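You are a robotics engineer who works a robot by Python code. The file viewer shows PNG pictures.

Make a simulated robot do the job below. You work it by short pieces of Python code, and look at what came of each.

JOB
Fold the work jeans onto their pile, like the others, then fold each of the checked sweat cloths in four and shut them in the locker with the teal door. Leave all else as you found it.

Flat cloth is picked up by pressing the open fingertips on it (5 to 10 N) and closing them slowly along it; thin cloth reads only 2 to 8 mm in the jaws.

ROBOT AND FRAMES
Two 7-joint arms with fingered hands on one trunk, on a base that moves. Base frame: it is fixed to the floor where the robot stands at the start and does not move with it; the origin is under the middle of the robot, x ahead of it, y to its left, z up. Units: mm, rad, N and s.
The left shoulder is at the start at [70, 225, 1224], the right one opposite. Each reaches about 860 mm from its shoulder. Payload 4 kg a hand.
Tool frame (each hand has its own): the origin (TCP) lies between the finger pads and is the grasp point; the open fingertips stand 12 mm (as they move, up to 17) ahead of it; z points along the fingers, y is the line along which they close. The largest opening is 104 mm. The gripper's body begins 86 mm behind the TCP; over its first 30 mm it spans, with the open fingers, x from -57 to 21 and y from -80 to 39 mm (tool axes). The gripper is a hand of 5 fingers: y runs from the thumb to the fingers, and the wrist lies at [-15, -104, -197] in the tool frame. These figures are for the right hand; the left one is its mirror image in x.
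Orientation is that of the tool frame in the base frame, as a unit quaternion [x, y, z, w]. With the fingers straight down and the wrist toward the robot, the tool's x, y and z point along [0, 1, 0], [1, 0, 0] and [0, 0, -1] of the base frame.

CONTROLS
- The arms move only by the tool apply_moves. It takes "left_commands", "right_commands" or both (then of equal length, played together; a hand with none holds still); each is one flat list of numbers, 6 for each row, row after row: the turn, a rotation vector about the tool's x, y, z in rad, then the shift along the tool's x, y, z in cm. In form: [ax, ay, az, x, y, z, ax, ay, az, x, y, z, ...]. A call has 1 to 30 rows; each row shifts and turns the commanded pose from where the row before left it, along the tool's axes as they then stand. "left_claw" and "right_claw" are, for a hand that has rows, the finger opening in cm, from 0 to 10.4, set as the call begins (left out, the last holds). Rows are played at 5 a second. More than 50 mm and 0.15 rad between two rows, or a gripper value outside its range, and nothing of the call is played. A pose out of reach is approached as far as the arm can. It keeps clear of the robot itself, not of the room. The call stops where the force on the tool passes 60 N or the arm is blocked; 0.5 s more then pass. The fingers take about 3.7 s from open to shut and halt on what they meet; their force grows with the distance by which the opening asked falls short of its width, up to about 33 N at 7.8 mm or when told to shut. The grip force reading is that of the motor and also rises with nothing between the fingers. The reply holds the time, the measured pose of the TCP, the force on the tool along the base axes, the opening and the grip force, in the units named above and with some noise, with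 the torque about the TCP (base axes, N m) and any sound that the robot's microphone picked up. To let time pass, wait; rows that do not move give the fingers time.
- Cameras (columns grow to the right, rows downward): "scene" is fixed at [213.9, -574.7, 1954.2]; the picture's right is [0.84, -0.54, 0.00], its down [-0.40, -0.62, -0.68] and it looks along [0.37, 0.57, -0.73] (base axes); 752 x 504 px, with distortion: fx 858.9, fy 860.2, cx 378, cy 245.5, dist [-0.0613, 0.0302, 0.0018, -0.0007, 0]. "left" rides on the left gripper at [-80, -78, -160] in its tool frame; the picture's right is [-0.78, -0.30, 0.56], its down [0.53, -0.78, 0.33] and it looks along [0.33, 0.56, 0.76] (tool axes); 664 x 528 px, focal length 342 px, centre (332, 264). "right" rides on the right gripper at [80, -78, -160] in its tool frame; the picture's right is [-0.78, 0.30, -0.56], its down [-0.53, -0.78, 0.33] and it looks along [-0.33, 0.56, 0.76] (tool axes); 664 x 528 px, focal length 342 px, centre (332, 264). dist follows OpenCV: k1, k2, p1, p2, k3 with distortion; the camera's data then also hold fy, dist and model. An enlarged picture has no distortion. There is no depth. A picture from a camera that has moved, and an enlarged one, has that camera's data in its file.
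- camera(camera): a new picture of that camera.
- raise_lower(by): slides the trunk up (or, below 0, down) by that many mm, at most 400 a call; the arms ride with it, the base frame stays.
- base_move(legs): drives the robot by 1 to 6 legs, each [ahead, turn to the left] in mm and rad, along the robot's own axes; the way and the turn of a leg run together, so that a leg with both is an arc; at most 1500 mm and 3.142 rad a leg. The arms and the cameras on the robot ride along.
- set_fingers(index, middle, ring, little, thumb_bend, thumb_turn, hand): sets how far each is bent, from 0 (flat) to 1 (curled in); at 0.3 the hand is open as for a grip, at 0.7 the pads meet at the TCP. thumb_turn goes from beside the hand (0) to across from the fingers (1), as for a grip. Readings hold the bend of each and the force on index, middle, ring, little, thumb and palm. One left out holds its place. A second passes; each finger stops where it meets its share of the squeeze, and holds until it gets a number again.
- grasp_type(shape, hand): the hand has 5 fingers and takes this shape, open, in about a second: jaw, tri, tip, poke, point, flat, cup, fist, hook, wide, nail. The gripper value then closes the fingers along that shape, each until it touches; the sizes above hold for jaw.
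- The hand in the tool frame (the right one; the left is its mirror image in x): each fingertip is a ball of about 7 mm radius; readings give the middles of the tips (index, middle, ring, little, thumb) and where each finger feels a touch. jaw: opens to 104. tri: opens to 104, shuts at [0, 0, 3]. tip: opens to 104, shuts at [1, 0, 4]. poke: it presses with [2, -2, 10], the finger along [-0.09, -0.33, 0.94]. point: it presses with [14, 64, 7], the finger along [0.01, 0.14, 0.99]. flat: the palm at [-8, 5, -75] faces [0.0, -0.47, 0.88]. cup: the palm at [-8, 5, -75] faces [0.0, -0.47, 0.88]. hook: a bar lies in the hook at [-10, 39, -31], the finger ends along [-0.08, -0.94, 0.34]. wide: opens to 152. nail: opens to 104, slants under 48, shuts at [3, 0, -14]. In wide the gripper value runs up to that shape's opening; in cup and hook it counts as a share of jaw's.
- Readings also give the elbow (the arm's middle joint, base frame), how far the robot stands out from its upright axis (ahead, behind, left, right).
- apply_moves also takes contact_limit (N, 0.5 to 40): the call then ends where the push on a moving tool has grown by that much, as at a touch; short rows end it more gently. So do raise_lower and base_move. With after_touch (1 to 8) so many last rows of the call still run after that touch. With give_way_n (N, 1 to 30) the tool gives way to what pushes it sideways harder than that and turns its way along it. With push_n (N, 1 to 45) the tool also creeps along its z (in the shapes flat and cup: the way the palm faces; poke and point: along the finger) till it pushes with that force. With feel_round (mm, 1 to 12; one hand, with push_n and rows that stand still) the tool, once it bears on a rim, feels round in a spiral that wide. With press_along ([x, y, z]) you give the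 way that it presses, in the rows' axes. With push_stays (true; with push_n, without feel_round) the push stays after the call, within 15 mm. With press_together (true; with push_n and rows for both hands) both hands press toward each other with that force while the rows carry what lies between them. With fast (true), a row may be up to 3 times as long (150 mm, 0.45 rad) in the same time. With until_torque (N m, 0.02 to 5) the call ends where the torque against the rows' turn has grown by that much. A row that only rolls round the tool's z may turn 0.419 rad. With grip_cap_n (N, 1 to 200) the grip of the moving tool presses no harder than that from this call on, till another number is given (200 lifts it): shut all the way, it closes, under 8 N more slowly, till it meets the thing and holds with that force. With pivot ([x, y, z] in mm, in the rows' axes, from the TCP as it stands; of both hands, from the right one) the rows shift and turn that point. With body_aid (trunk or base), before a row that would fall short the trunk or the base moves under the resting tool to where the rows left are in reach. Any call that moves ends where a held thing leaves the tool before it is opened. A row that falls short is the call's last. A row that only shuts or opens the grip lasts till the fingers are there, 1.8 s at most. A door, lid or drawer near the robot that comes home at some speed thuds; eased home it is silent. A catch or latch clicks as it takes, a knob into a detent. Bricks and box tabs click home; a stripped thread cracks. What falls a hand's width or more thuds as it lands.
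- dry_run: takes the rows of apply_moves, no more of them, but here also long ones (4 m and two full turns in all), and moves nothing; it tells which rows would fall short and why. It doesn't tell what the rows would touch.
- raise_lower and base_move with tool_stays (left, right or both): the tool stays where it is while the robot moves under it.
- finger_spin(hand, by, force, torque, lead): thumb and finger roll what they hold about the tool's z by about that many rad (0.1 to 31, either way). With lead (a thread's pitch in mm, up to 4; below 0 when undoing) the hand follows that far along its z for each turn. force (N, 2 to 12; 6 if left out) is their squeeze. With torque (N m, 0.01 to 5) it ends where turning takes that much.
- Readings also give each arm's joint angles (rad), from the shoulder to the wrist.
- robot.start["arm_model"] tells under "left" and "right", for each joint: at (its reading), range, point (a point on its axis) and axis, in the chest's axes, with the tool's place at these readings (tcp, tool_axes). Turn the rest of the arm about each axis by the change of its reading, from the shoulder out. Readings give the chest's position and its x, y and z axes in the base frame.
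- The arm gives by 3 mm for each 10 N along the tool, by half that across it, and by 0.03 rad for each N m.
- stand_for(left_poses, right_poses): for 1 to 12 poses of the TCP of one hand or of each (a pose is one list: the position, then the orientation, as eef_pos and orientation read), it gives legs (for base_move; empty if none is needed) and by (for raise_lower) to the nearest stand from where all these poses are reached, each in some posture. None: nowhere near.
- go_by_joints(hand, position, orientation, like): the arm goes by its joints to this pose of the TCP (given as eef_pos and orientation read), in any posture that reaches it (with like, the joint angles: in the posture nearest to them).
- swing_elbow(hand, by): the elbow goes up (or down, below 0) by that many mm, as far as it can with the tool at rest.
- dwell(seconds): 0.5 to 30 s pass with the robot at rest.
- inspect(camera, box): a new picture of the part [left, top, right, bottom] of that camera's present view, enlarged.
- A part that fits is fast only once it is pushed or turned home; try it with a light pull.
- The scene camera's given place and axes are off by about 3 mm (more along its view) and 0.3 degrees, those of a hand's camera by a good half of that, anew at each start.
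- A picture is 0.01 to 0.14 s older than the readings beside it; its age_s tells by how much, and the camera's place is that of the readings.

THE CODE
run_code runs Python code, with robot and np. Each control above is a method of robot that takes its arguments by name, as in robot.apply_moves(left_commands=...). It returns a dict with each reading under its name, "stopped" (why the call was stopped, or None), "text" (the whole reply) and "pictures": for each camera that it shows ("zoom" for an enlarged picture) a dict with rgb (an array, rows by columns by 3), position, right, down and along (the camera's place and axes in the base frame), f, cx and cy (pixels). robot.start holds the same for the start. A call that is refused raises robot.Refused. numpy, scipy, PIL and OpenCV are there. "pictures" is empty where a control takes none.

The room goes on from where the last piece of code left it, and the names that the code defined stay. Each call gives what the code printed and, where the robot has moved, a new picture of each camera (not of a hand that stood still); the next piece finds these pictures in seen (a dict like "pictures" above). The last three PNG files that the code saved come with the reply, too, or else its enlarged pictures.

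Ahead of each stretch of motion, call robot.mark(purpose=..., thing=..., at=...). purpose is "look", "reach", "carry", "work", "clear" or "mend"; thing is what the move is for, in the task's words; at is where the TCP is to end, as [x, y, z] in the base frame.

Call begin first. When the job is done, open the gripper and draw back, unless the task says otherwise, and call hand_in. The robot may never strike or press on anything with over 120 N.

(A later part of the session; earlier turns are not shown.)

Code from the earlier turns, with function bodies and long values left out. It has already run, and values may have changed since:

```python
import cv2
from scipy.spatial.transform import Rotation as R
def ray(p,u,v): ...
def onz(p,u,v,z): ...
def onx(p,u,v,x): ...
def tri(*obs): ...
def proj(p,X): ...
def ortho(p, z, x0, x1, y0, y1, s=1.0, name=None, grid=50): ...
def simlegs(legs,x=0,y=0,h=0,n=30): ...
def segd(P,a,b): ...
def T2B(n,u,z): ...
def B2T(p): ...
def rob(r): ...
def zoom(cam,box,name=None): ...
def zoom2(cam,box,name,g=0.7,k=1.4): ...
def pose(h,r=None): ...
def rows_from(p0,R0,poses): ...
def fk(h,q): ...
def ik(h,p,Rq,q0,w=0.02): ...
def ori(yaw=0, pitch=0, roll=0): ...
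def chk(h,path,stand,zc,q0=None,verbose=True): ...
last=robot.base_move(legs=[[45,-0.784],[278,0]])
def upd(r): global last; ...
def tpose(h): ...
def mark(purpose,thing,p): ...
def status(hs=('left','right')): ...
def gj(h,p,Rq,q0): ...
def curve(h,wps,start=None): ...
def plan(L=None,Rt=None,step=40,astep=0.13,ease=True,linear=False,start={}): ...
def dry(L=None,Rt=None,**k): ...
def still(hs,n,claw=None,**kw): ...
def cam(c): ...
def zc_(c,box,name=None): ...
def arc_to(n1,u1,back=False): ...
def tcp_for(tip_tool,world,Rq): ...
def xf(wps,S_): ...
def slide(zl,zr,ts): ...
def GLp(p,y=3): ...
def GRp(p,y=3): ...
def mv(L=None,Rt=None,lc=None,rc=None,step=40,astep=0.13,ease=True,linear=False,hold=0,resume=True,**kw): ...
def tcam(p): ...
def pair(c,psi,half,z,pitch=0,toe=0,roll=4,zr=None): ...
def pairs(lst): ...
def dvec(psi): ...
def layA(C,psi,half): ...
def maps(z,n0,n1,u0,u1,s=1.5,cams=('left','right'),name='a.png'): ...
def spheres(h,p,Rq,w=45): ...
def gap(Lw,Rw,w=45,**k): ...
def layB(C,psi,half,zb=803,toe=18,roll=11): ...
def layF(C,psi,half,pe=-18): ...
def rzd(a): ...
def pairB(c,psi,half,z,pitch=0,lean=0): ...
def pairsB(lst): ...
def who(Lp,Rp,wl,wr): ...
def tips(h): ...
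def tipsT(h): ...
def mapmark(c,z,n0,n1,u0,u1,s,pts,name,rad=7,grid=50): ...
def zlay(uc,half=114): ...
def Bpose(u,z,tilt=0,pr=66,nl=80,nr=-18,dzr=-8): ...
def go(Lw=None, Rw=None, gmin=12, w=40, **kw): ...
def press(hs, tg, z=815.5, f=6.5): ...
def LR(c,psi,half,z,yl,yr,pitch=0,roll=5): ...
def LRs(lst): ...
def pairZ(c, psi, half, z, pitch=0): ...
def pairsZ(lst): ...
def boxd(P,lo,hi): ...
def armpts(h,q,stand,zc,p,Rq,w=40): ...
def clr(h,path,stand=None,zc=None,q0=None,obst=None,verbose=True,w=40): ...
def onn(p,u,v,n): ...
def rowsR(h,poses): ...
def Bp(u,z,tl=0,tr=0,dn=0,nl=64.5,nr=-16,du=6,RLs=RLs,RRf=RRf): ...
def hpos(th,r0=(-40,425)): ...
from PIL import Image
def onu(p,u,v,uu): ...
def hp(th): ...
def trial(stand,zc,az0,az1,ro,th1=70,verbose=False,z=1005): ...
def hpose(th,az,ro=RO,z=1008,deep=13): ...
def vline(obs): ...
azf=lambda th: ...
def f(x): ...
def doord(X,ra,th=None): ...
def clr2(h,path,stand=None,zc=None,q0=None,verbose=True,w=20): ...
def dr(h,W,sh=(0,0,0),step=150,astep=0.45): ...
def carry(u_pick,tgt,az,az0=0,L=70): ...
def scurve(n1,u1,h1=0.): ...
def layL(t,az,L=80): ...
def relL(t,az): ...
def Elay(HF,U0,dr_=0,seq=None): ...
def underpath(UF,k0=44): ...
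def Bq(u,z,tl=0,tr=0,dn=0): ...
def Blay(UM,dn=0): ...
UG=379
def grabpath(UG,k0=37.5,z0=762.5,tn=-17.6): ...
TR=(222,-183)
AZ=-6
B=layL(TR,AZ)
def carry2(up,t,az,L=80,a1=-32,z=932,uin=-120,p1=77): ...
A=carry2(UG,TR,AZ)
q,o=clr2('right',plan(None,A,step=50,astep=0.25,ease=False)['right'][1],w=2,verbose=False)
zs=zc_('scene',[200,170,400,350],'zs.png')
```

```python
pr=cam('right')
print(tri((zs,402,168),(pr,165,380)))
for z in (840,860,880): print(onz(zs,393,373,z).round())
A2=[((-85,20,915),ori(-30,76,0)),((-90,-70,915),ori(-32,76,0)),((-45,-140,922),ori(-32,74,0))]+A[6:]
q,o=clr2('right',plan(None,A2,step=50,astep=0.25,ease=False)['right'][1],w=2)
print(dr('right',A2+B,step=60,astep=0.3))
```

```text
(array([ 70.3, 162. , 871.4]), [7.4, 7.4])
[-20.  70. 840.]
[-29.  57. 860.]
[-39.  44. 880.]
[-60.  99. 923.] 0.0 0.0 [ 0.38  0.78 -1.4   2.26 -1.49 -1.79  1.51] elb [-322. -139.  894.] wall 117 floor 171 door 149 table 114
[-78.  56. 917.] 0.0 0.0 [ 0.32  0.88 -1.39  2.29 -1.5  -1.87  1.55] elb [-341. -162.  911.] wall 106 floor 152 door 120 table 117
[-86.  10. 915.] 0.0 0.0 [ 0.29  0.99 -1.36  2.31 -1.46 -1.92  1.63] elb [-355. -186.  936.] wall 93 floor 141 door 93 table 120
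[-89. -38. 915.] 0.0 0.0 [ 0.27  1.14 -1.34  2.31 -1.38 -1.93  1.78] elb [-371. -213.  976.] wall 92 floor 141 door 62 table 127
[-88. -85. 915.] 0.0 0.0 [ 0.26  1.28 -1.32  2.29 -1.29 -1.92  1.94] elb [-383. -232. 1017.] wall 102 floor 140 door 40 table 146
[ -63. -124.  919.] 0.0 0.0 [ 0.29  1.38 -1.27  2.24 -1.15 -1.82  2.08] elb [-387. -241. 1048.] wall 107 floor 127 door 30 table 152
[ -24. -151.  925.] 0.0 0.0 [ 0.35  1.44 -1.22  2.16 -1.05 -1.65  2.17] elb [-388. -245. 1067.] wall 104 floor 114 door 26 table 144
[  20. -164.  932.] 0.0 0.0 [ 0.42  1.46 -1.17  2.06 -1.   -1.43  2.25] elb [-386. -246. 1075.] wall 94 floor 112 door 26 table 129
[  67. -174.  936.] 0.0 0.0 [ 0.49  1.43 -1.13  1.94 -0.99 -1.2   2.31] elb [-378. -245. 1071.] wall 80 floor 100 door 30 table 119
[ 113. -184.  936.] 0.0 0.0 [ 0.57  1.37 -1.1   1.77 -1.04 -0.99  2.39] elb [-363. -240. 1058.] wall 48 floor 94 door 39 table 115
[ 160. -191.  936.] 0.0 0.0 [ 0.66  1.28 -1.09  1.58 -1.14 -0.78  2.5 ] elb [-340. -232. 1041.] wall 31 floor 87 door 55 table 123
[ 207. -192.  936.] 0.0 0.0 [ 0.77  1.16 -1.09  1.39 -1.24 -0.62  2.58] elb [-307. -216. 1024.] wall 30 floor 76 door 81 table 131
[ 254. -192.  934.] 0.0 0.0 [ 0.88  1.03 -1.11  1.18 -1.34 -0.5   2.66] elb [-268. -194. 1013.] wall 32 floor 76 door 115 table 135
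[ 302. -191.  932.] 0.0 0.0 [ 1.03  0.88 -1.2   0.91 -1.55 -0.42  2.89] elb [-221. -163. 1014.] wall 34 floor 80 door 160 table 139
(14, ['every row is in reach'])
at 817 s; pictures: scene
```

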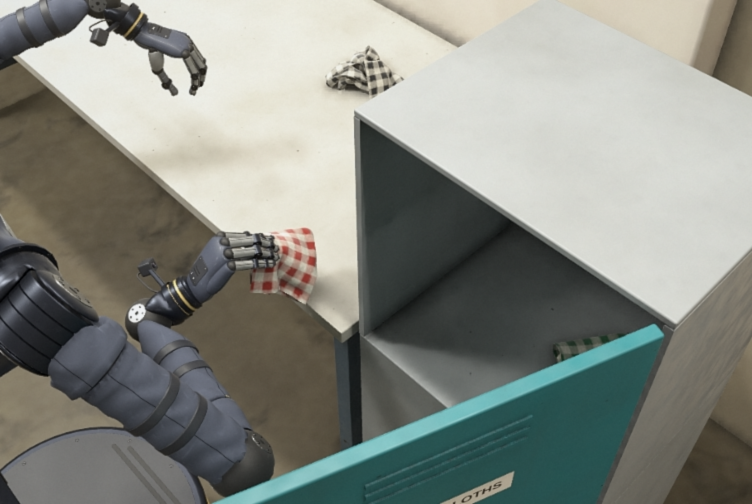

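```python
TR=(224,-183)
A2=[((-88,20,915),ori(-30,76,0)),((-96,-70,915),ori(-32,76,0)),((-48,-142,922),ori(-32,74,0)),((70,-175,930),ori(-19,69,0)),((180,-190,928),ori(-8,66,0)),((292,-190,918),ori(-6,62,0))]
r=go(None,A2,step=32);status(['right'])
zs=zc_('scene',[400,220,640,400],'zs.png')
```

```text
t 822.0 stopped None rob [-4.88078e+02  3.03913e+02  4.00000e-03] zc 1124.7
  right [ 291.  -192.   917.5] y [ 0.47 -0.05  0.88] z [ 0.88 -0.09 -0.47] F [ 0.9 -0.2 -1.9] w 0.0 gf 32.7 [0.0, 0.0, 0.0, 0.1, 0.0, 0.0] q [ 0.86  0.86 -0.92  0.95 -1.71 -0.37  2.89] elb [-235. -159.  986.]
at 822 s; pictures: scene, right, zs.png
```

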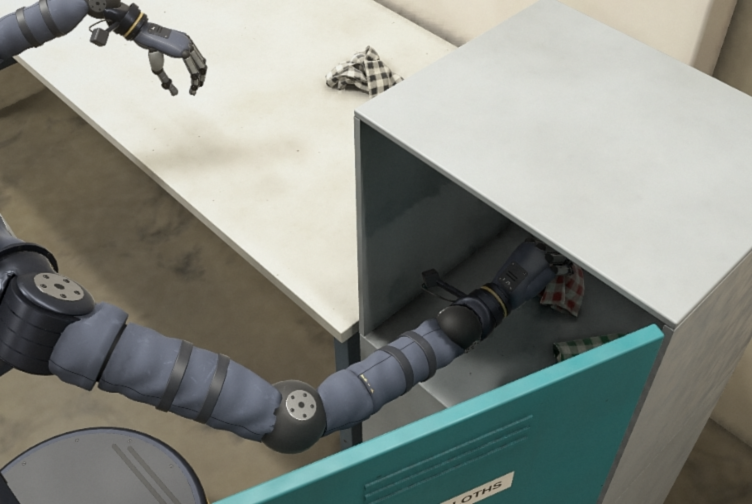

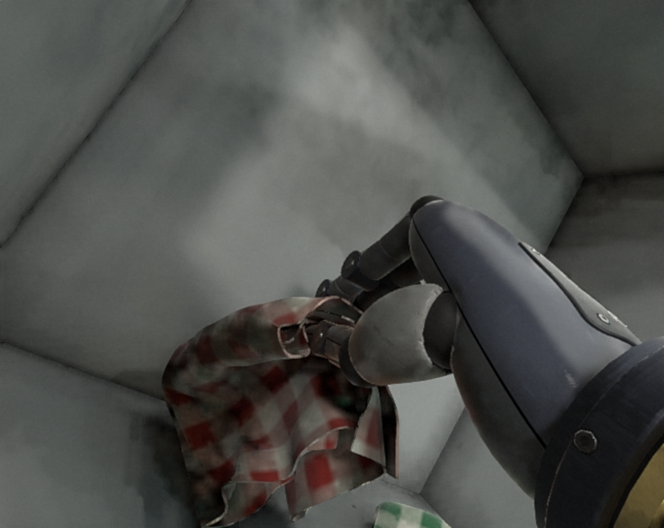

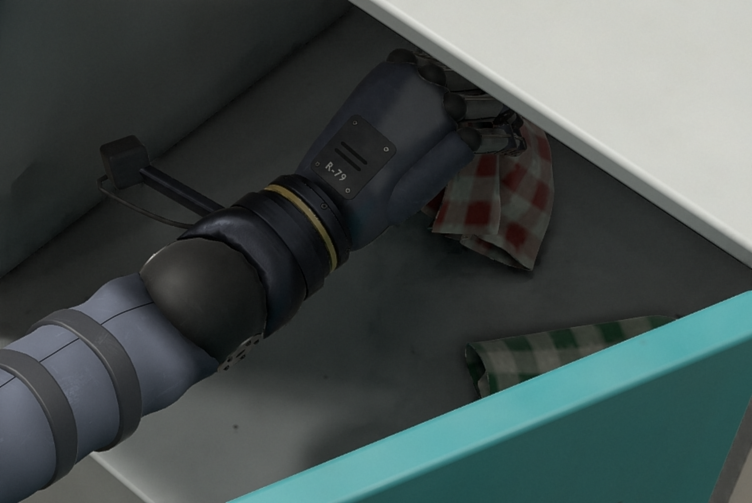

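```python
def rx(a): return R.from_euler('x',a,degrees=True)
B=[((293,-208,905),rx(-10)*ori(-6,62,0)),((282,-206,888),rx(-14)*ori(-6,60,0)),((266,-198,868),rx(-14)*ori(-6,55,0)),((247,-190,848),rx(-10)*ori(-6,48,0)),((230,-183,831),rx(-4)*ori(-6,42,0)),((221,-180,824),ori(-6,39,0))]
q,o=clr2('right',B,w=2)
r=go(None,B,step=13);status(['right'])
zs=zc_('scene',[440,230,640,380],'zs.png')
```

```text
[ 293 -208  905] 0.1 0.0 [ 0.95  0.85 -1.13  0.82 -1.84 -0.47  2.97] elb [-223. -157.  999.] wall 52 floor 51 door 165 table 117
[ 282 -206  888] 0.0 0.0 [ 0.9   0.88 -1.1   0.88 -1.8  -0.45  2.85] elb [-234. -162.  993.] wall 49 floor 41 door 157 table 104
[ 266 -198  868] 0.0 0.0 [ 0.82  0.91 -1.01  1.01 -1.57 -0.36  2.58] elb [-252. -171.  986.] wall 37 floor 40 door 142 table 92
[ 247 -190  848] 0.0 0.0 [ 0.85  0.99 -1.13  1.14 -1.08 -0.34  2.26] elb [-263. -186. 1002.] wall 26 floor 30 door 124 table 90
[ 230 -183  831] 0.0 0.0 [ 0.93  1.05 -1.28  1.21 -0.75 -0.32  2.13] elb [-268. -197. 1021.] wall 22 floor 13 door 113 table 97
[ 221 -180  824] 0.0 0.0 [ 0.97  1.08 -1.34  1.24 -0.61 -0.29  2.1 ] elb [-270. -201. 1030.] wall 24 floor 6 door 107 table 105
t 825.1 stopped None rob [-4.88078e+02  3.03913e+02  4.00000e-03] zc 1123.7
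  right [ 221.5 -178.9  824.4] y [ 0.77 -0.07  0.63] z [ 0.62 -0.07 -0.78] F [ 0.7 -0.2  0.2] w 0.0 gf 33.1 [0.0, 0.0, 0.0, 0.1, 0.1, 0.0] q [ 0.82  1.06 -1.1   1.25 -0.46 -0.25  1.82] elb [-279. -197. 1009.]
at 825 s; pictures: scene, right, zs.png
```

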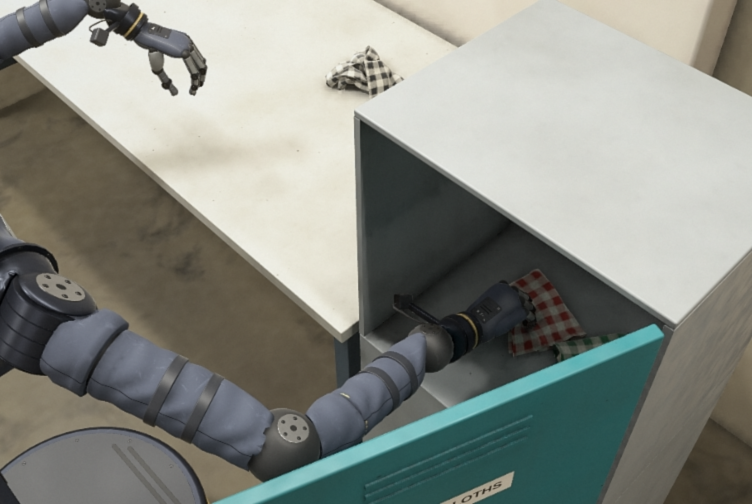

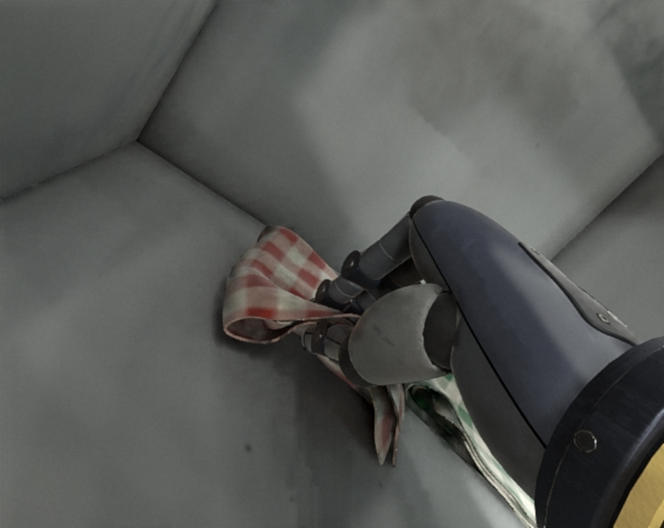

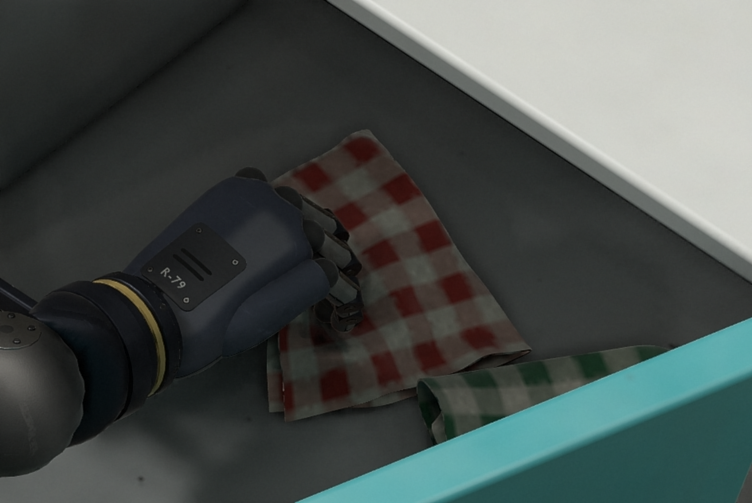

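```python
TR=(221,-180)
d=np.array([np.cos(np.radians(-6)),np.sin(np.radians(-6))])
path=relL(TR,-6)+[((*(np.array(TR)-47*d),837),ori(-6,32,0)),((*(np.array(TR)-56*d),840),ori(-6,33,0))]
mark('clear','red checked sweat cloth',path[-1][0])
r=upd(robot.apply_moves(right_commands=rowsR('right',path),right_claw=4.2))
status(['right'])
zr=zc_('right',[150,160,480,460],'zr.png')
zs=zc_('scene',[440,230,640,380],'zs.png')
```

```text
t 828.0 stopped None rob [-4.87980e+02  3.03894e+02  4.00000e-03] zc 1123.8
  right [ 164.8 -174.8  840.1] y [ 0.83 -0.09  0.55] z [ 0.55 -0.06 -0.84] F [ 0.6 -1.2 -1.4] w 42.4 gf 0.0 [0.0, 0.1, 0.0, 0.0, 0.1, 0.1] q [ 0.98  1.26 -1.36  1.52 -0.15 -0.36  1.7 ] elb [-314. -228. 1062.]
at 828 s; pictures: scene, right, zr.png, zs.png
```

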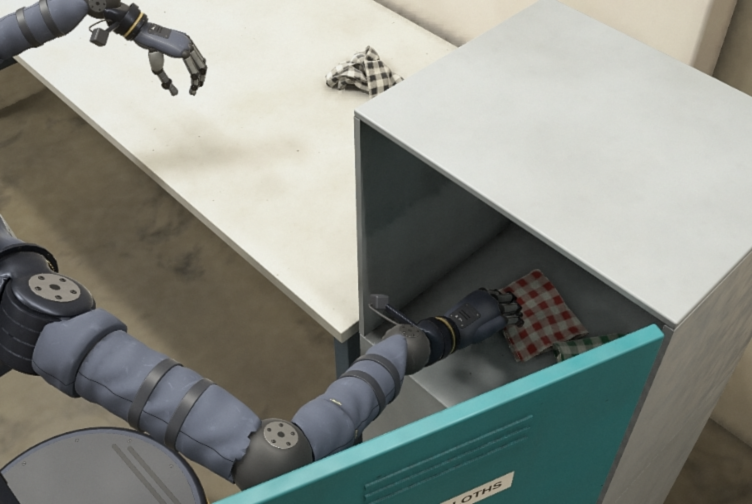

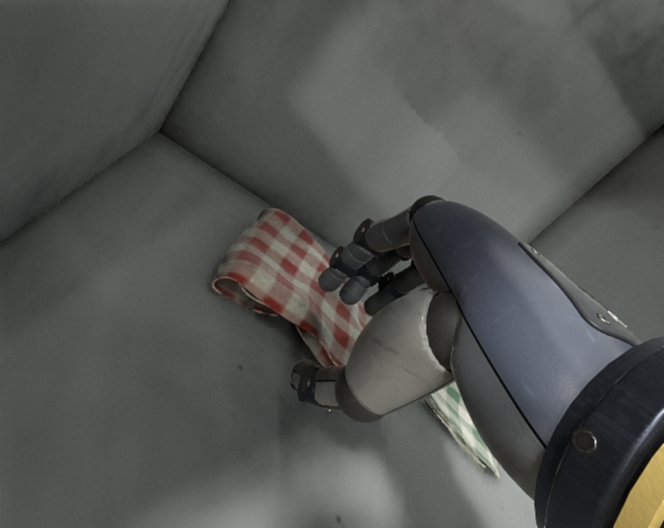

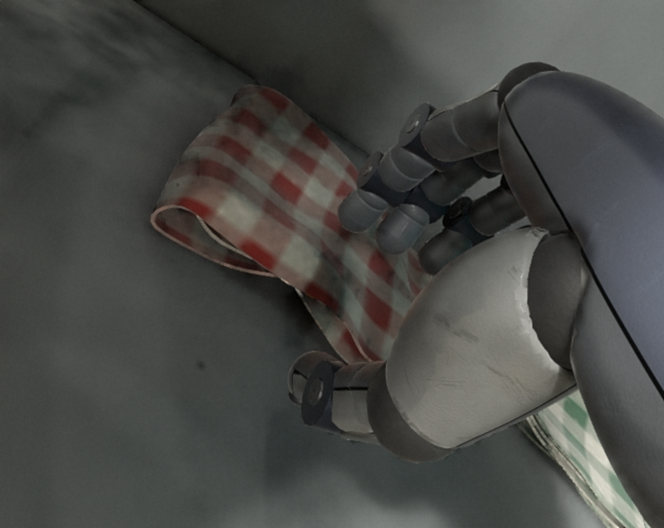

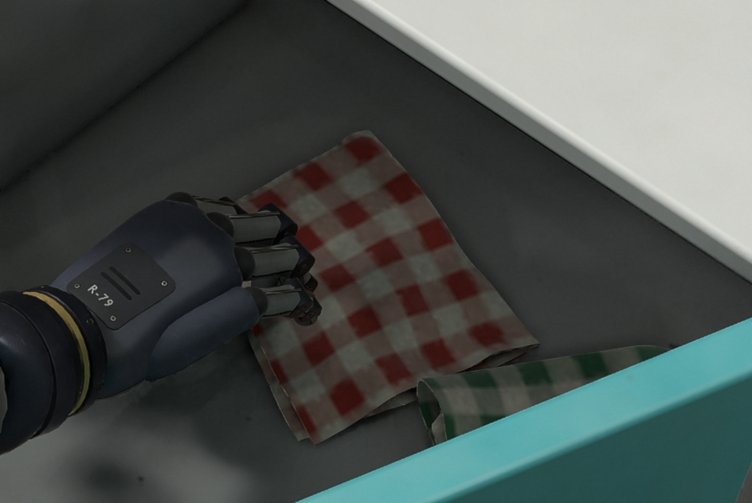

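```python
zy1=zc_('left',[262,80,372,185],'zy1.png')
zk1=zc_('scene',[315,38,415,105],'zk1.png')
status()
```

```text
t 828.0 stopped None rob [-4.87980e+02  3.03894e+02  4.00000e-03] zc 1123.8
  left [ 95.7 559.3 950.6] y [ 0.7  -0.7   0.13] z [ 0.03 -0.16 -0.99] F [ 2.1 -1.1 -0.8] w 23.6 gf 0.0 [0.0, 0.1, 0.1, 0.0, 0.0, 0.0] q [ 1.11  1.01 -0.91  1.64  1.64 -1.11 -0.29] elb [-245.  803. 1052.]
  right [ 164.8 -174.8  840.1] y [ 0.83 -0.09  0.55] z [ 0.55 -0.06 -0.84] F [ 0.6 -1.2 -1.4] w 42.4 gf 0.0 [0.0, 0.1, 0.0, 0.0, 0.1, 0.1] q [ 0.98  1.26 -1.36  1.52 -0.15 -0.36  1.7 ] elb [-314. -228. 1062.]
at 828 s; pictures: zy1.png, zk1.png
```

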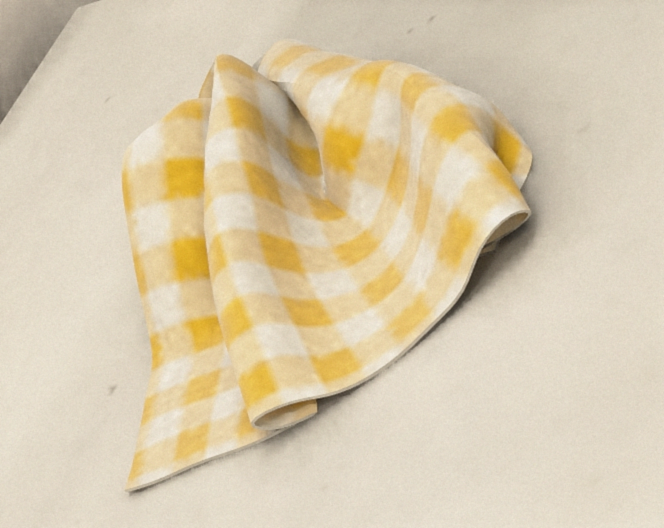

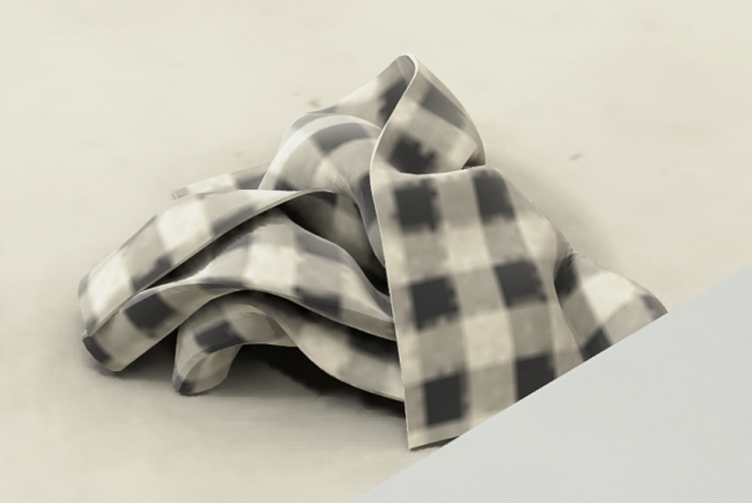

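```python
for px in ((128,490),(315,410),(250,420),(345,390),(400,355),(455,300),(530,212)):
    print(px,onz(zy1,*px,806).round(),onz(zy1,*px,820).round())
for tp in (((-55,-185,885),ori(-10,62,0)),((-20,-185,880),ori(-12,66,0)),((0,-185,870),ori(-12,70,0)),((30,-180,880),ori(-10,66,0))):
    W=[((120,-178,872),ori(-8,45,0)),tp]
    q,o=clr2('right',plan(None,W,step=40,astep=0.25,ease=False)['right'][1],w=42,verbose=False)
    print(tp[0],o[:,0].max().round(1),o[:,1].min().round(2),o[:,2:].min(0).round())
    for dn in (100,160,233):
        q2,o=clr2('right',[(np.array(tp[0])+[dn,0,0],tp[1])],(-488+dn,304,0),q0=q,w=42,verbose=False);print('   ',dn,o[0,2:].round())
```

```text
(128, 490) [467. 328. 806.] [445. 340. 820.]
(315, 410) [394. 296. 806.] [375. 309. 820.]
(250, 420) [424. 299. 806.] [403. 312. 820.]
(345, 390) [385. 288. 806.] [366. 302. 820.]
(400, 355) [369. 275. 806.] [350. 289. 820.]
(455, 300) [357. 253. 806.] [340. 269. 820.]
(530, 212) [345. 218. 806.] [328. 235. 820.]
(-55, -185, 885) 0.0 0.32 [ 38.  34.   8. 132.]
    100 [119.  48.  41. 141.]
    160 [ 71.  48.  61. 104.]
    233 [17. 48. 86. 90.]
(-20, -185, 880) 0.0 0.37 [ 38.  35.  15. 130.]
    100 [ 89.  43.  48. 101.]
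    160 [34. 37. 69. 74.]
    233 [10. 17. 94. 72.]
(0, -185, 870) 0.0 0.36 [ 35.  34.  23. 125.]
    100 [69. 28. 57. 76.]
    160 [18. 12. 77. 57.]
    233 [ 10. -13. 102.  57.]
(30, -180, 880) 0.0 0.38 [ 37.  34.  23. 127.]
    100 [46. 41. 57. 79.]
    160 [10. 29. 77. 73.]
    233 [ 10.  12. 102.  73.]
at 828 s; pictures: none, as the robot has not moved
```

```python
PK=((105,-200,885),ori(-8,50,0))
q,o=clr2('right',[((140,-182,865),ori(-7,40,0)),PK],w=42)
for n0 in np.linspace(-488,-295,7)[1:]:
    q,o=clr2('right',[PK],(n0,304,0),q0=q,w=42)
for az in (-20,10,25):
    q,o=clr2('left',[((250,450,940),ori(az-15,5,-4)),((385,275,880),ori(az,0,-4)),((385,275,813),ori(az,0,-4))],(-300,304,0),w=42)
```

```text
[ 140 -182  865] 0.0 0.0 [ 0.85  1.36 -1.27  1.65 -0.49 -0.44  2.01] elb [-345. -239. 1070.] wall 39 floor 34 door 47 table 137
[ 105 -200  885] 0.0 0.0 [ 0.75  1.46 -1.29  1.73 -0.93 -0.63  2.45] elb [-375. -247. 1088.] wall 81 floor 51 door 29 table 145
[ 105 -200  885] 0.0 0.0 [ 0.71  1.54 -1.32  1.82 -0.97 -0.69  2.5 ] elb [-363. -250. 1105.] wall 81 floor 51 door 30 table 145
[ 105 -200  885] 0.0 0.0 [ 0.68  1.62 -1.36  1.9  -1.01 -0.75  2.55] elb [-348. -252. 1123.] wall 81 floor 51 door 34 table 145
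[ 105 -200  885] 0.0 0.0 [ 0.65  1.69 -1.41  1.97 -1.07 -0.82  2.61] elb [-332. -251. 1142.] wall 81 floor 51 door 40 table 145
[ 105 -200  885] 0.0 0.0 [ 0.62  1.76 -1.47  2.04 -1.13 -0.89  2.67] elb [-313. -249. 1161.] wall 81 floor 51 door 48 table 145
[ 105 -200  885] 0.0 0.0 [ 0.59  1.83 -1.53  2.09 -1.19 -0.97  2.72] elb [-293. -245. 1178.] wall 81 floor 51 door 59 table 145
[ 105 -200  885] 0.0 0.0 [ 0.56  1.89 -1.6   2.13 -1.26 -1.04  2.77] elb [-270. -241. 1194.] wall 81 floor 51 door 70 table 145
[250 450 940] 0.0 0.0 [ 1.11  0.87 -0.97  1.93  1.19 -1.17  0.36] elb [ -23.  770. 1033.] wall 427 floor 460 door 812 table 123
[385 275 880] 0.0 0.0 [ 1.27  0.15 -1.17  1.13  0.86 -1.15  0.59] elb [  86.  562. 1032.] wall 233 floor 280 door 744 table 65
[385 275 813] 0.0 0.0 [ 1.17  0.14 -1.21  1.06  0.81 -1.03  0.58] elb [  76.  556. 1003.] wall 233 floor 265 door 744 table -2
[250 450 940] 0.0 0.0 [ 1.05  0.75 -0.93  2.06  0.76 -1.51  0.97] elb [  -5.  742. 1009.] wall 384 floor 472 door 812 table 123
[385 275 880] 0.0 0.0 [ 1.23  0.03 -1.12  1.11  0.51 -1.43  1.12] elb [  84.  522. 1021.] wall 186 floor 289 door 714 table 65
[385 275 813] 0.0 0.0 [ 1.14  0.02 -1.17  1.05  0.45 -1.31  1.15] elb [ 73. 518. 992.] wall 186 floor 258 door 714 table -2
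[250 450 940] 0.0 0.0 [ 1.06  0.66 -0.95  2.06  0.61 -1.73  1.21] elb [  12.  718. 1002.] wall 359 floor 466 door 812 table 123
[385 275 880] 0.0 0.0 [ 1.24 -0.05 -1.12  1.02  0.42 -1.56  1.34] elb [  83.  494. 1026.] wall 171 floor 282 door 711 table 65
[385 275 813] 0.0 0.0 [ 1.15 -0.06 -1.17  0.95  0.37 -1.44  1.38] elb [ 73. 489. 997.] wall 171 floor 247 door 711 table -2
at 828 s; pictures: none, as the robot has not moved
```

```python
mark('clear','red checked sweat cloth',PK[0])
r=go([((100,520,945),ori(-35,7,-5)),((105,450,935),ori(-18,5,-4))],[((140,-182,865),ori(-7,40,0)),PK],lc=42,step=28)
mark('reach','yellow checked sweat cloth',(293,450,935))
upd(robot.base_move(legs=[[188,-0.004]],tool_stays='right'));status()
zy2=zc_('left',[380,60,620,300],'zy2.png')
```

```text
t 833.8 stopped None rob [-3.02002e+02  3.04214e+02 -3.00000e-03] zc 1124.3
  left [294. 447. 935.] y [ 0.95 -0.31  0.09] z [ 0.07 -0.09 -0.99] F [ 3.2 -1.4 -1. ] w 42.2 gf 0.1 [0.0, 0.1, 0.0, 0.0, 0.1, 0.0] q [ 1.17  0.78 -1.06  1.86  0.95 -1.23  0.69] elb [   5.  749. 1037.]
  right [ 104.5 -201.2  885. ] y [ 0.64 -0.09  0.76] z [ 0.76 -0.11 -0.65] F [ 1.  -0.6 -1.8] w 42.4 gf 0.1 [0.1, 0.1, 0.1, 0.0, 0.0, 0.0] q [ 0.47  1.88 -1.52  2.13 -1.24 -1.06  2.78] elb [-266. -240. 1198.]
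at 834 s; pictures: scene, right, left, zy2.png
```

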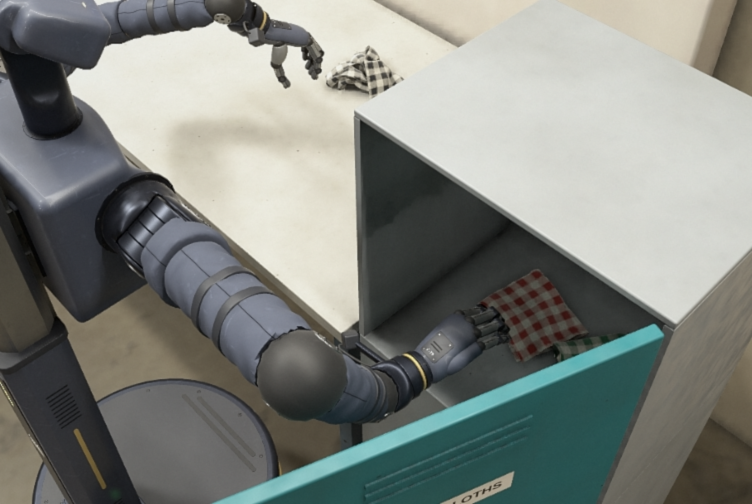

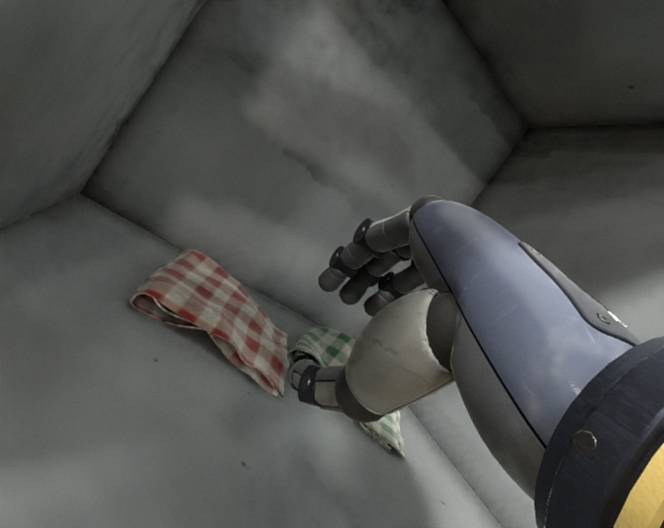

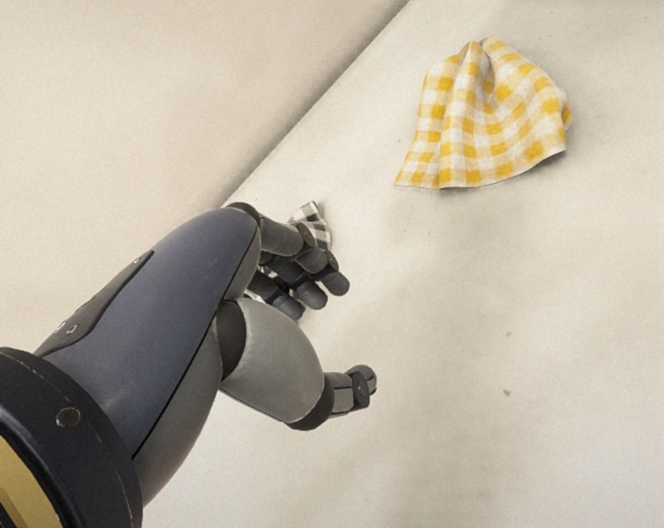

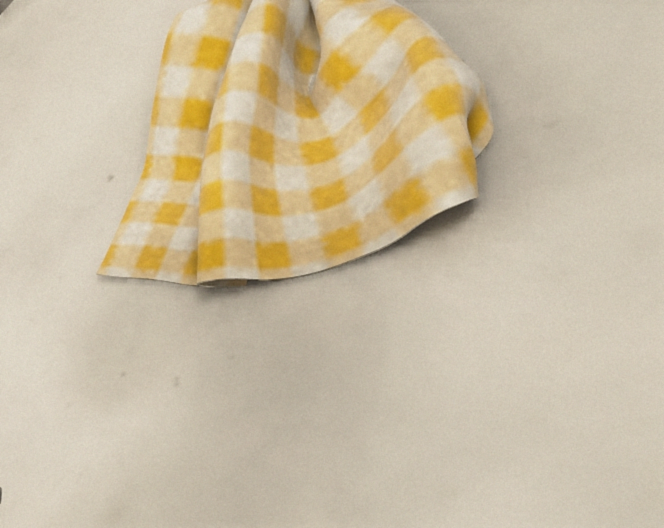

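```python
zy2=zc_('left',[385,25,590,205],'zy2.png')
zy3=zc_('left',[385,140,495,205],'zy3.png')
Image.fromarray(ortho(zy2,810,310,510,100,350,3.5,grid=50)).save('m.png')
```

```text
at 834 s; pictures: zy2.png, zy3.png, m.png
```

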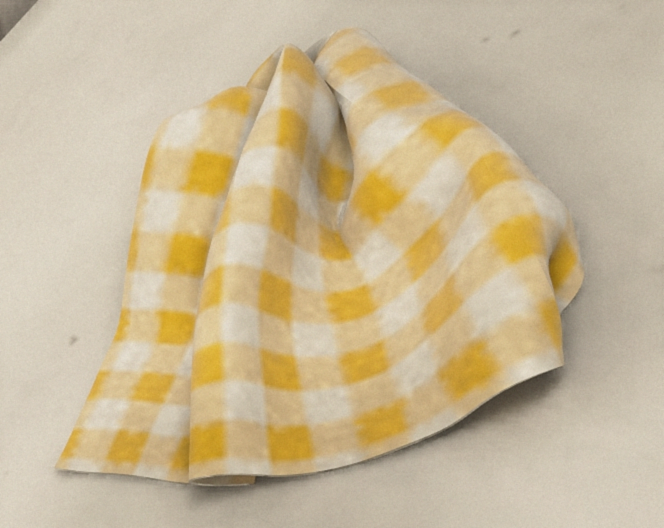

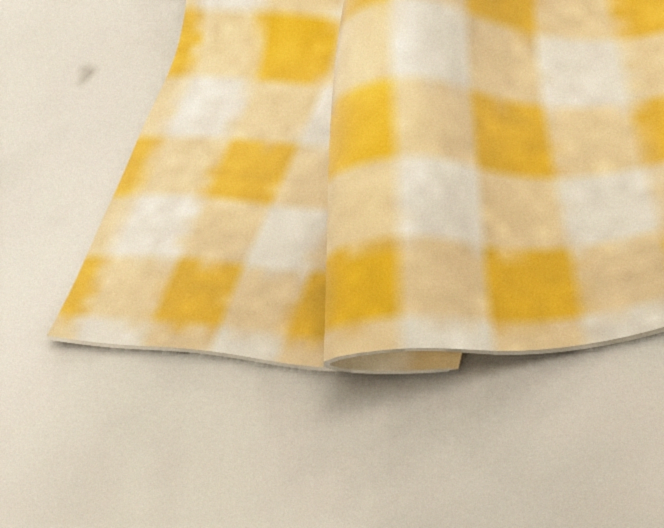

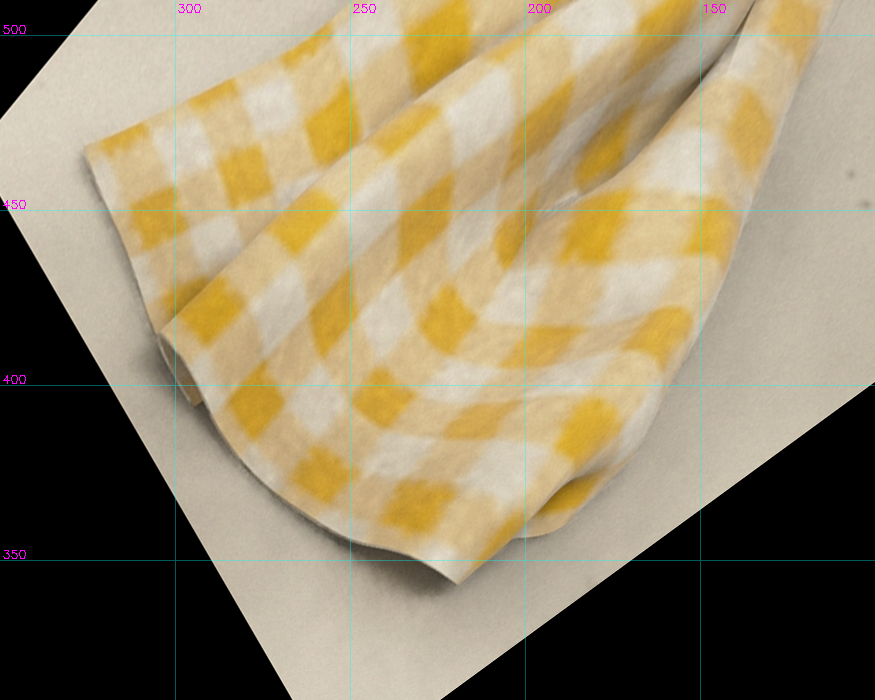

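```python
for a,b in (((56,468),(128,490)),((128,445),(190,442)),((150,387),(203,385)),((175,327),(205,333)),((188,255),(192,257)),((208,172),(187,177)),((190,480),(250,420)),((207,365),(235,317))):
    print(tri((zy2,*a),(zy1,*b)))
q=None
for n0 in (-260,-215):
    q,o=clr2('right',[PK],(n0,304,0),q0=q,w=42)
for n0 in (-235,-215):
  for az in (-65,):
    q,o=clr2('left',[((420,350,900),ori(az+15,3,-4)),((466,291,850),ori(az,0,0)),((466,291,812),ori(az,0,0))],(n0,304,0),w=42)
```

```text
(array([476.2, 323.1, 800.7]), [0.1, 0.1])
(array([458.4, 300.6, 799.4]), [0.6, 0.6])
(array([469.2, 275.7, 800.6]), [0.7, 0.7])
(array([482.4, 250.5, 801.9]), [0.6, 0.6])
(array([485.1, 232.1, 820.8]), [0.3, 0.3])
(array([493.3, 206.5, 834.9]), [0.3, 0.3])
(array([411.7, 306. , 813.9]), [0.3, 0.3])
(array([432.1, 271.5, 826. ]), [0.4, 0.4])
[ 105 -200  885] 0.0 0.0 [ 0.43  1.94 -1.61  2.17 -1.33 -1.17  2.83] elb [-233. -236. 1214.] wall 81 floor 51 door 87 table 145
[ 105 -200  885] 0.0 0.0 [ 0.39  1.98 -1.73  2.19 -1.42 -1.3   2.88] elb [-192. -231. 1229.] wall 81 floor 51 door 106 table 145
[420 350 900] 0.0 0.0 [ 1.2   0.4  -1.03  1.27  1.29 -1.14 -0.15] elb [ 128.  641. 1022.] wall 318 floor 348 door 830 table 84
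[466 291 850] 0.1 0.0 [ 1.28  0.04 -1.02  0.63  1.37 -1.12 -0.72] elb [ 154.  524. 1040.] wall 256 floor 270 door 830 table 35
[466 291 812] 0.0 0.0 [ 1.24  0.   -1.01  0.55  1.38 -1.07 -0.8 ] elb [ 150.  514. 1027.] wall 256 floor 261 door 830 table -3
[420 350 900] 0.0 0.0 [ 1.19  0.45 -1.04  1.38  1.28 -1.14 -0.08] elb [ 141.  656. 1019.] wall 318 floor 348 door 837 table 84
[466 291 850] 0.0 0.0 [ 1.24  0.12 -1.06  0.83  1.36 -1.12 -0.6 ] elb [ 170.  552. 1027.] wall 256 floor 270 door 837 table 35
[466 291 812] 0.0 0.0 [ 1.19  0.1  -1.06  0.78  1.36 -1.07 -0.66] elb [ 165.  545. 1011.] wall 256 floor 261 door 837 table -3
at 834 s; pictures: none, as the robot has not moved
```

```python
PY=np.array([474,284.]);RY=ori(-65,0,-3)
mark('reach','yellow checked sweat cloth',(*PY,813))
upd(robot.base_move(legs=[[92,0.002]],tool_stays='right'));status()
r=go([((445,345,895),ori(-48,2,-4)),((*PY,842),RY)],None,lc=39,step=32,w=39);status(['left'])
zy4=zc_('left',[250,200,480,420],'zy4.png')
t=tipsT('left');im=np.array(Image.open('zy4.png'))
for p in t[[0,1,2,4]]:
    x,y,_=proj(zy4,[[p[0],p[1],802]])[0];cv2.circle(im,(int(x),int(y)),8,(255,0,0),2)
Image.fromarray(im).save('zy4.png')
```

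```text
t 836.4 stopped None rob [-2.08917e+02  3.03031e+02 -3.00000e-03] zc 1124.3
  left [384.8 448.1 935.1] y [ 0.95 -0.31  0.09] z [ 0.07 -0.09 -0.99] F [ 3.  -0.7 -1.7] w 42.2 gf 0.0 [0.1, 0.1, 0.0, 0.0, 0.0, 0.0] q [ 1.17  0.78 -1.06  1.86  0.95 -1.23  0.69] elb [  95.  749. 1037.]
  right [ 103.6 -201.2  885.6] y [ 0.64 -0.09  0.77] z [ 0.76 -0.11 -0.64] F [ 1.7  0.5 -2.8] w 42.4 gf 0.0 [0.0, 0.0, 0.0, 0.1, 0.1, 0.0] q [ 0.38  2.   -1.75  2.19 -1.44 -1.32  2.9 ] elb [-184. -229. 1232.]
t 838.5 stopped None rob [-2.09016e+02  3.03050e+02 -3.00000e-03] zc 1124.3
  left [474.  283.4 841.6] y [ 0.42 -0.91  0.  ] z [-0.05 -0.03 -1.  ] F [-0.  -0.7  2.1] w 39.7 gf 0.0 [0.0, 0.0, 0.1, 0.0, 0.1, 0.0] q [ 1.26  0.08 -1.09  0.72  1.44 -1.12 -0.65] elb [ 180.  539. 1032.]
at 839 s; pictures: scene, left, zy4.png
```

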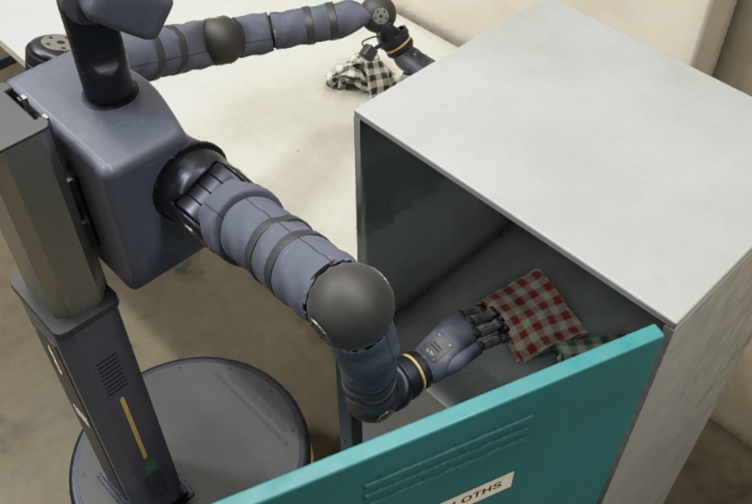

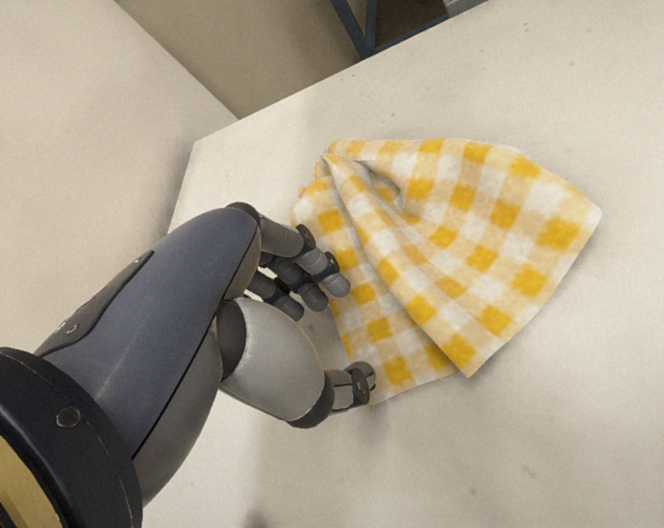

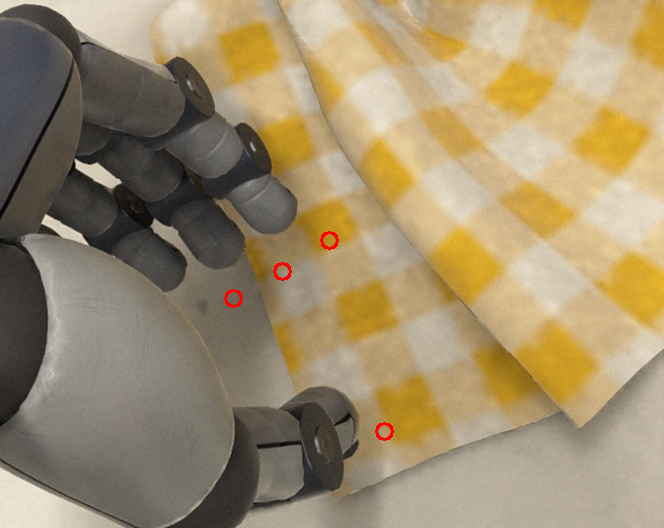

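```python
r=press(['left'],{'left':(PY,RY)},z=813.5,f=6.5)
r=still(['left'],8,claw=0,push_n=6.5);status(['left'])
mark('carry','yellow checked sweat cloth',(120,330,1200))
r=go([((472,284,860),RY)],None,step=20);status(['left'])
if last['left_finger_force']>20:
    r=go([((455,280,980),ori(-58,4,-3)),((410,310,1195),ori(-45,14,-3))],None,step=34);status(['left'])
```

```text
t 844.6 stopped None rob [-2.09016e+02  3.03050e+02 -3.00000e-03] zc 1124.3
  left [474.4 284.2 813. ] y [ 0.43 -0.9   0.  ] z [-0.04 -0.02 -1.  ] F [ 0.5 -0.1  7.2] w 0.0 gf 33.0 [0.0, 0.1, 0.1, 0.0, 0.0, 0.1] q [ 1.22  0.06 -1.08  0.67  1.43 -1.07 -0.7 ] elb [ 177.  531. 1020.]
t 846.0 stopped None rob [-2.09016e+02  3.03050e+02 -3.00000e-03] zc 1124.3
  left [472.1 283.9 856.6] y [ 0.42 -0.91 -0.  ] z [-0.05 -0.02 -1.  ] F [-0.7 -0.1  0.3] w 0.0 gf 33.1 [0.0, 0.0, 0.0, 0.0, 0.1, 0.1] q [ 1.27  0.08 -1.06  0.75  1.43 -1.15 -0.63] elb [ 181.  540. 1037.]
t 848.9 stopped None rob [-2.09016e+02  3.03050e+02 -3.00000e-03] zc 1125.1
  left [ 409.1  310.3 1194.9] y [ 0.68 -0.69  0.24] z [ 0.14 -0.21 -0.97] F [ 1.3 -2.5 -1.3] w 0.0 gf 32.8 [0.1, 0.0, 0.0, 0.0, 0.0, 0.1] q [ 1.65  0.34 -0.91  1.35  1.36 -1.38  0.19] elb [ 177.  626. 1163.]
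at 849 s; pictures: scene, left
```

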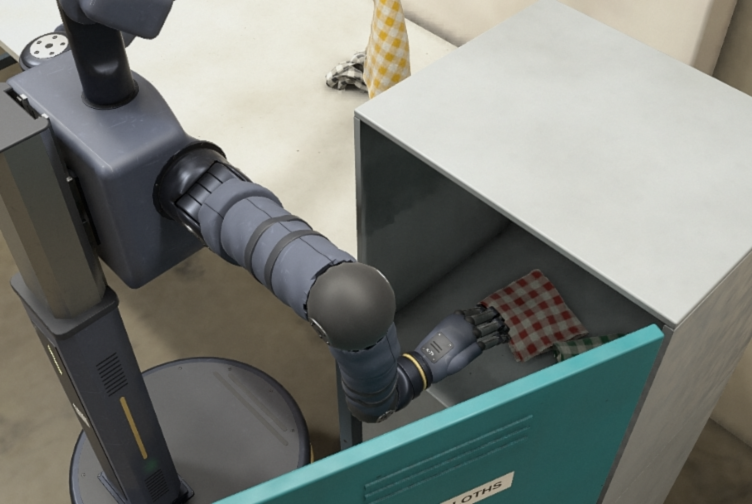

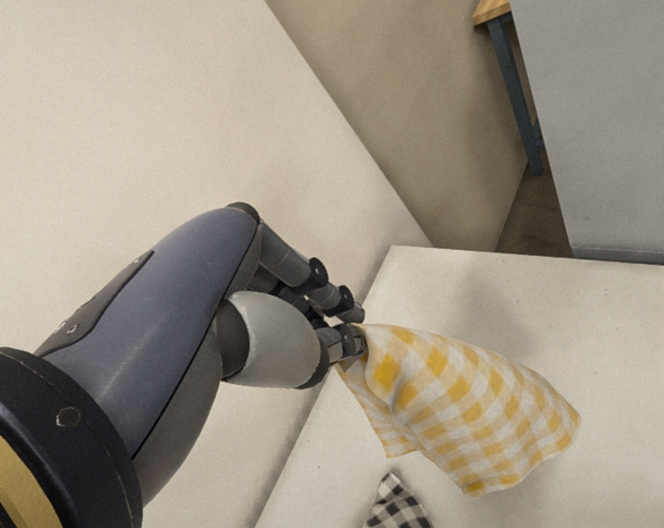

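```python
pr_,Rr_=tpose('right');n00=rob(last)[0]
for dn in (0,-100,-180,-230,-260,-279):
    q,o=clr2('right',[(pr_+[dn,0,0],Rr_)],(n00+dn,303,0),w=42)
W=[((-130,-60,880),ori(-12,52,0)),((-60,90,890),ori(-2,40,2)),((40,190,905),ori(7,12,4))]
o_=plan(None,W,step=50,astep=0.2,ease=False,start={'right':(pr_+[-279,0,0],Rr_)})['right'][1]
q,o=clr2('right',o_,(n00-279,303,0),q0=q,w=42)
```

```text
[ 104. -201.  885.] 0.0 0.0 [ 0.38  1.99 -1.74  2.2  -1.43 -1.32  2.89] elb [-186. -232. 1232.] wall 82 floor 52 door 108 table 146
[   4. -201.  885.] 0.0 0.0 [ 0.38  1.99 -1.74  2.2  -1.43 -1.32  2.89] elb [-286. -232. 1232.] wall 146 floor 59 door 74 table 198
[ -76. -201.  885.] 0.0 0.0 [ 0.38  1.99 -1.74  2.2  -1.43 -1.32  2.89] elb [-366. -232. 1232.] wall 172 floor 117 door 47 table 215
[-126. -201.  885.] 0.0 0.0 [ 0.38  1.99 -1.74  2.2  -1.43 -1.32  2.89] elb [-416. -232. 1232.] wall 198 floor 153 door 30 table 235
[-156. -201.  885.] 0.0 0.0 [ 0.38  1.99 -1.74  2.2  -1.43 -1.32  2.89] elb [-446. -232. 1232.] wall 217 floor 177 door 26 table 248
[-175. -201.  885.] 0.0 0.0 [ 0.38  1.99 -1.74  2.2  -1.43 -1.32  2.89] elb [-465. -232. 1232.] wall 230 floor 193 door 29 table 258
[-163. -157.  882.] 0.0 0.0 [ 0.4   1.92 -1.73  2.32 -1.35 -1.35  2.69] elb [-458. -239. 1210.] wall 193 floor 181 door 20 table 219
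[-149. -114.  881.] 0.0 0.0 [ 0.42  1.81 -1.72  2.41 -1.27 -1.41  2.49] elb [-445. -247. 1178.] wall 158 floor 169 door 10 table 183
[-134.  -70.  880.] 0.0 0.0 [ 0.44  1.67 -1.7   2.48 -1.19 -1.49  2.28] elb [-426. -252. 1135.] wall 128 floor 157 door 7 table 151
[-118.  -28.  881.] 8.8 0.04 [ 0.49  1.54 -1.68  2.48 -1.15 -1.47  2.16] elb [-407. -251. 1099.] wall 106 floor 143 door 14 table 126
[-100.   15.  883.] 17.2 0.08 [ 0.57  1.43 -1.68  2.48 -1.07 -1.42  2.05] elb [-384. -246. 1068.] wall 92 floor 134 door 27 table 113
[-80.  56. 887.] 23.1 0.09 [ 0.69  1.3  -1.69  2.48 -0.92 -1.39  1.93] elb [-352. -235. 1041.] wall 83 floor 131 door 48 table 101
[-57.  95. 890.] 25.0 0.06 [ 0.85  1.17 -1.68  2.48 -0.65 -1.37  1.79] elb [-309. -218. 1027.] wall 84 floor 138 door 78 table 87
[-28. 130. 895.] 12.7 0.01 [ 1.09  1.06 -1.59  2.48 -0.08 -1.37  1.61] elb [-260. -200. 1043.] wall 97 floor 151 door 112 table 78
[  5. 162. 900.] 0.0 0.0 [ 1.22  0.95 -1.52  2.39  0.27 -1.34  1.49] elb [-223. -180. 1056.] wall 115 floor 173 door 144 table 76
[ 40. 190. 905.] 0.0 0.0 [ 1.32  0.83 -1.46  2.18  0.58 -1.27  1.35] elb [-189. -153. 1068.] wall 108 floor 198 door 181 table 84
at 849 s; pictures: none, as the robot has not moved
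```

```python
upd(robot.base_move(legs=[[-279,0.0]],tool_stays='right'));status()
zs=zc_('scene',[150,0,370,250],'zs.png')
```

```text
t 859.1 stopped None rob [-4.89575e+02  3.05121e+02 -3.00000e-03] zc 1125.1
  left [ 126.7  309.5 1194.4] y [ 0.69 -0.68  0.24] z [ 0.14 -0.21 -0.97] F [ 1.2 -1.2  1.4] w 0.0 gf 32.7 [0.1, 0.1, 0.1, 0.1, 0.0, 0.0] q [ 1.65  0.34 -0.91  1.35  1.35 -1.38  0.2 ] elb [-106.  626. 1164.]
  right [  99.2 -201.9  884.9] y [ 0.64 -0.09  0.76] z [ 0.76 -0.11 -0.65] F [-0.9 -0.7 -0.9] w 42.4 gf 0.0 [0.0, 0.0, 0.0, 0.0, 0.1, 0.0] q [ 0.65  1.46 -1.18  1.73 -0.93 -0.61  2.44] elb [-382. -246. 1086.]
at 859 s; pictures: scene, right, left, zs.png
```

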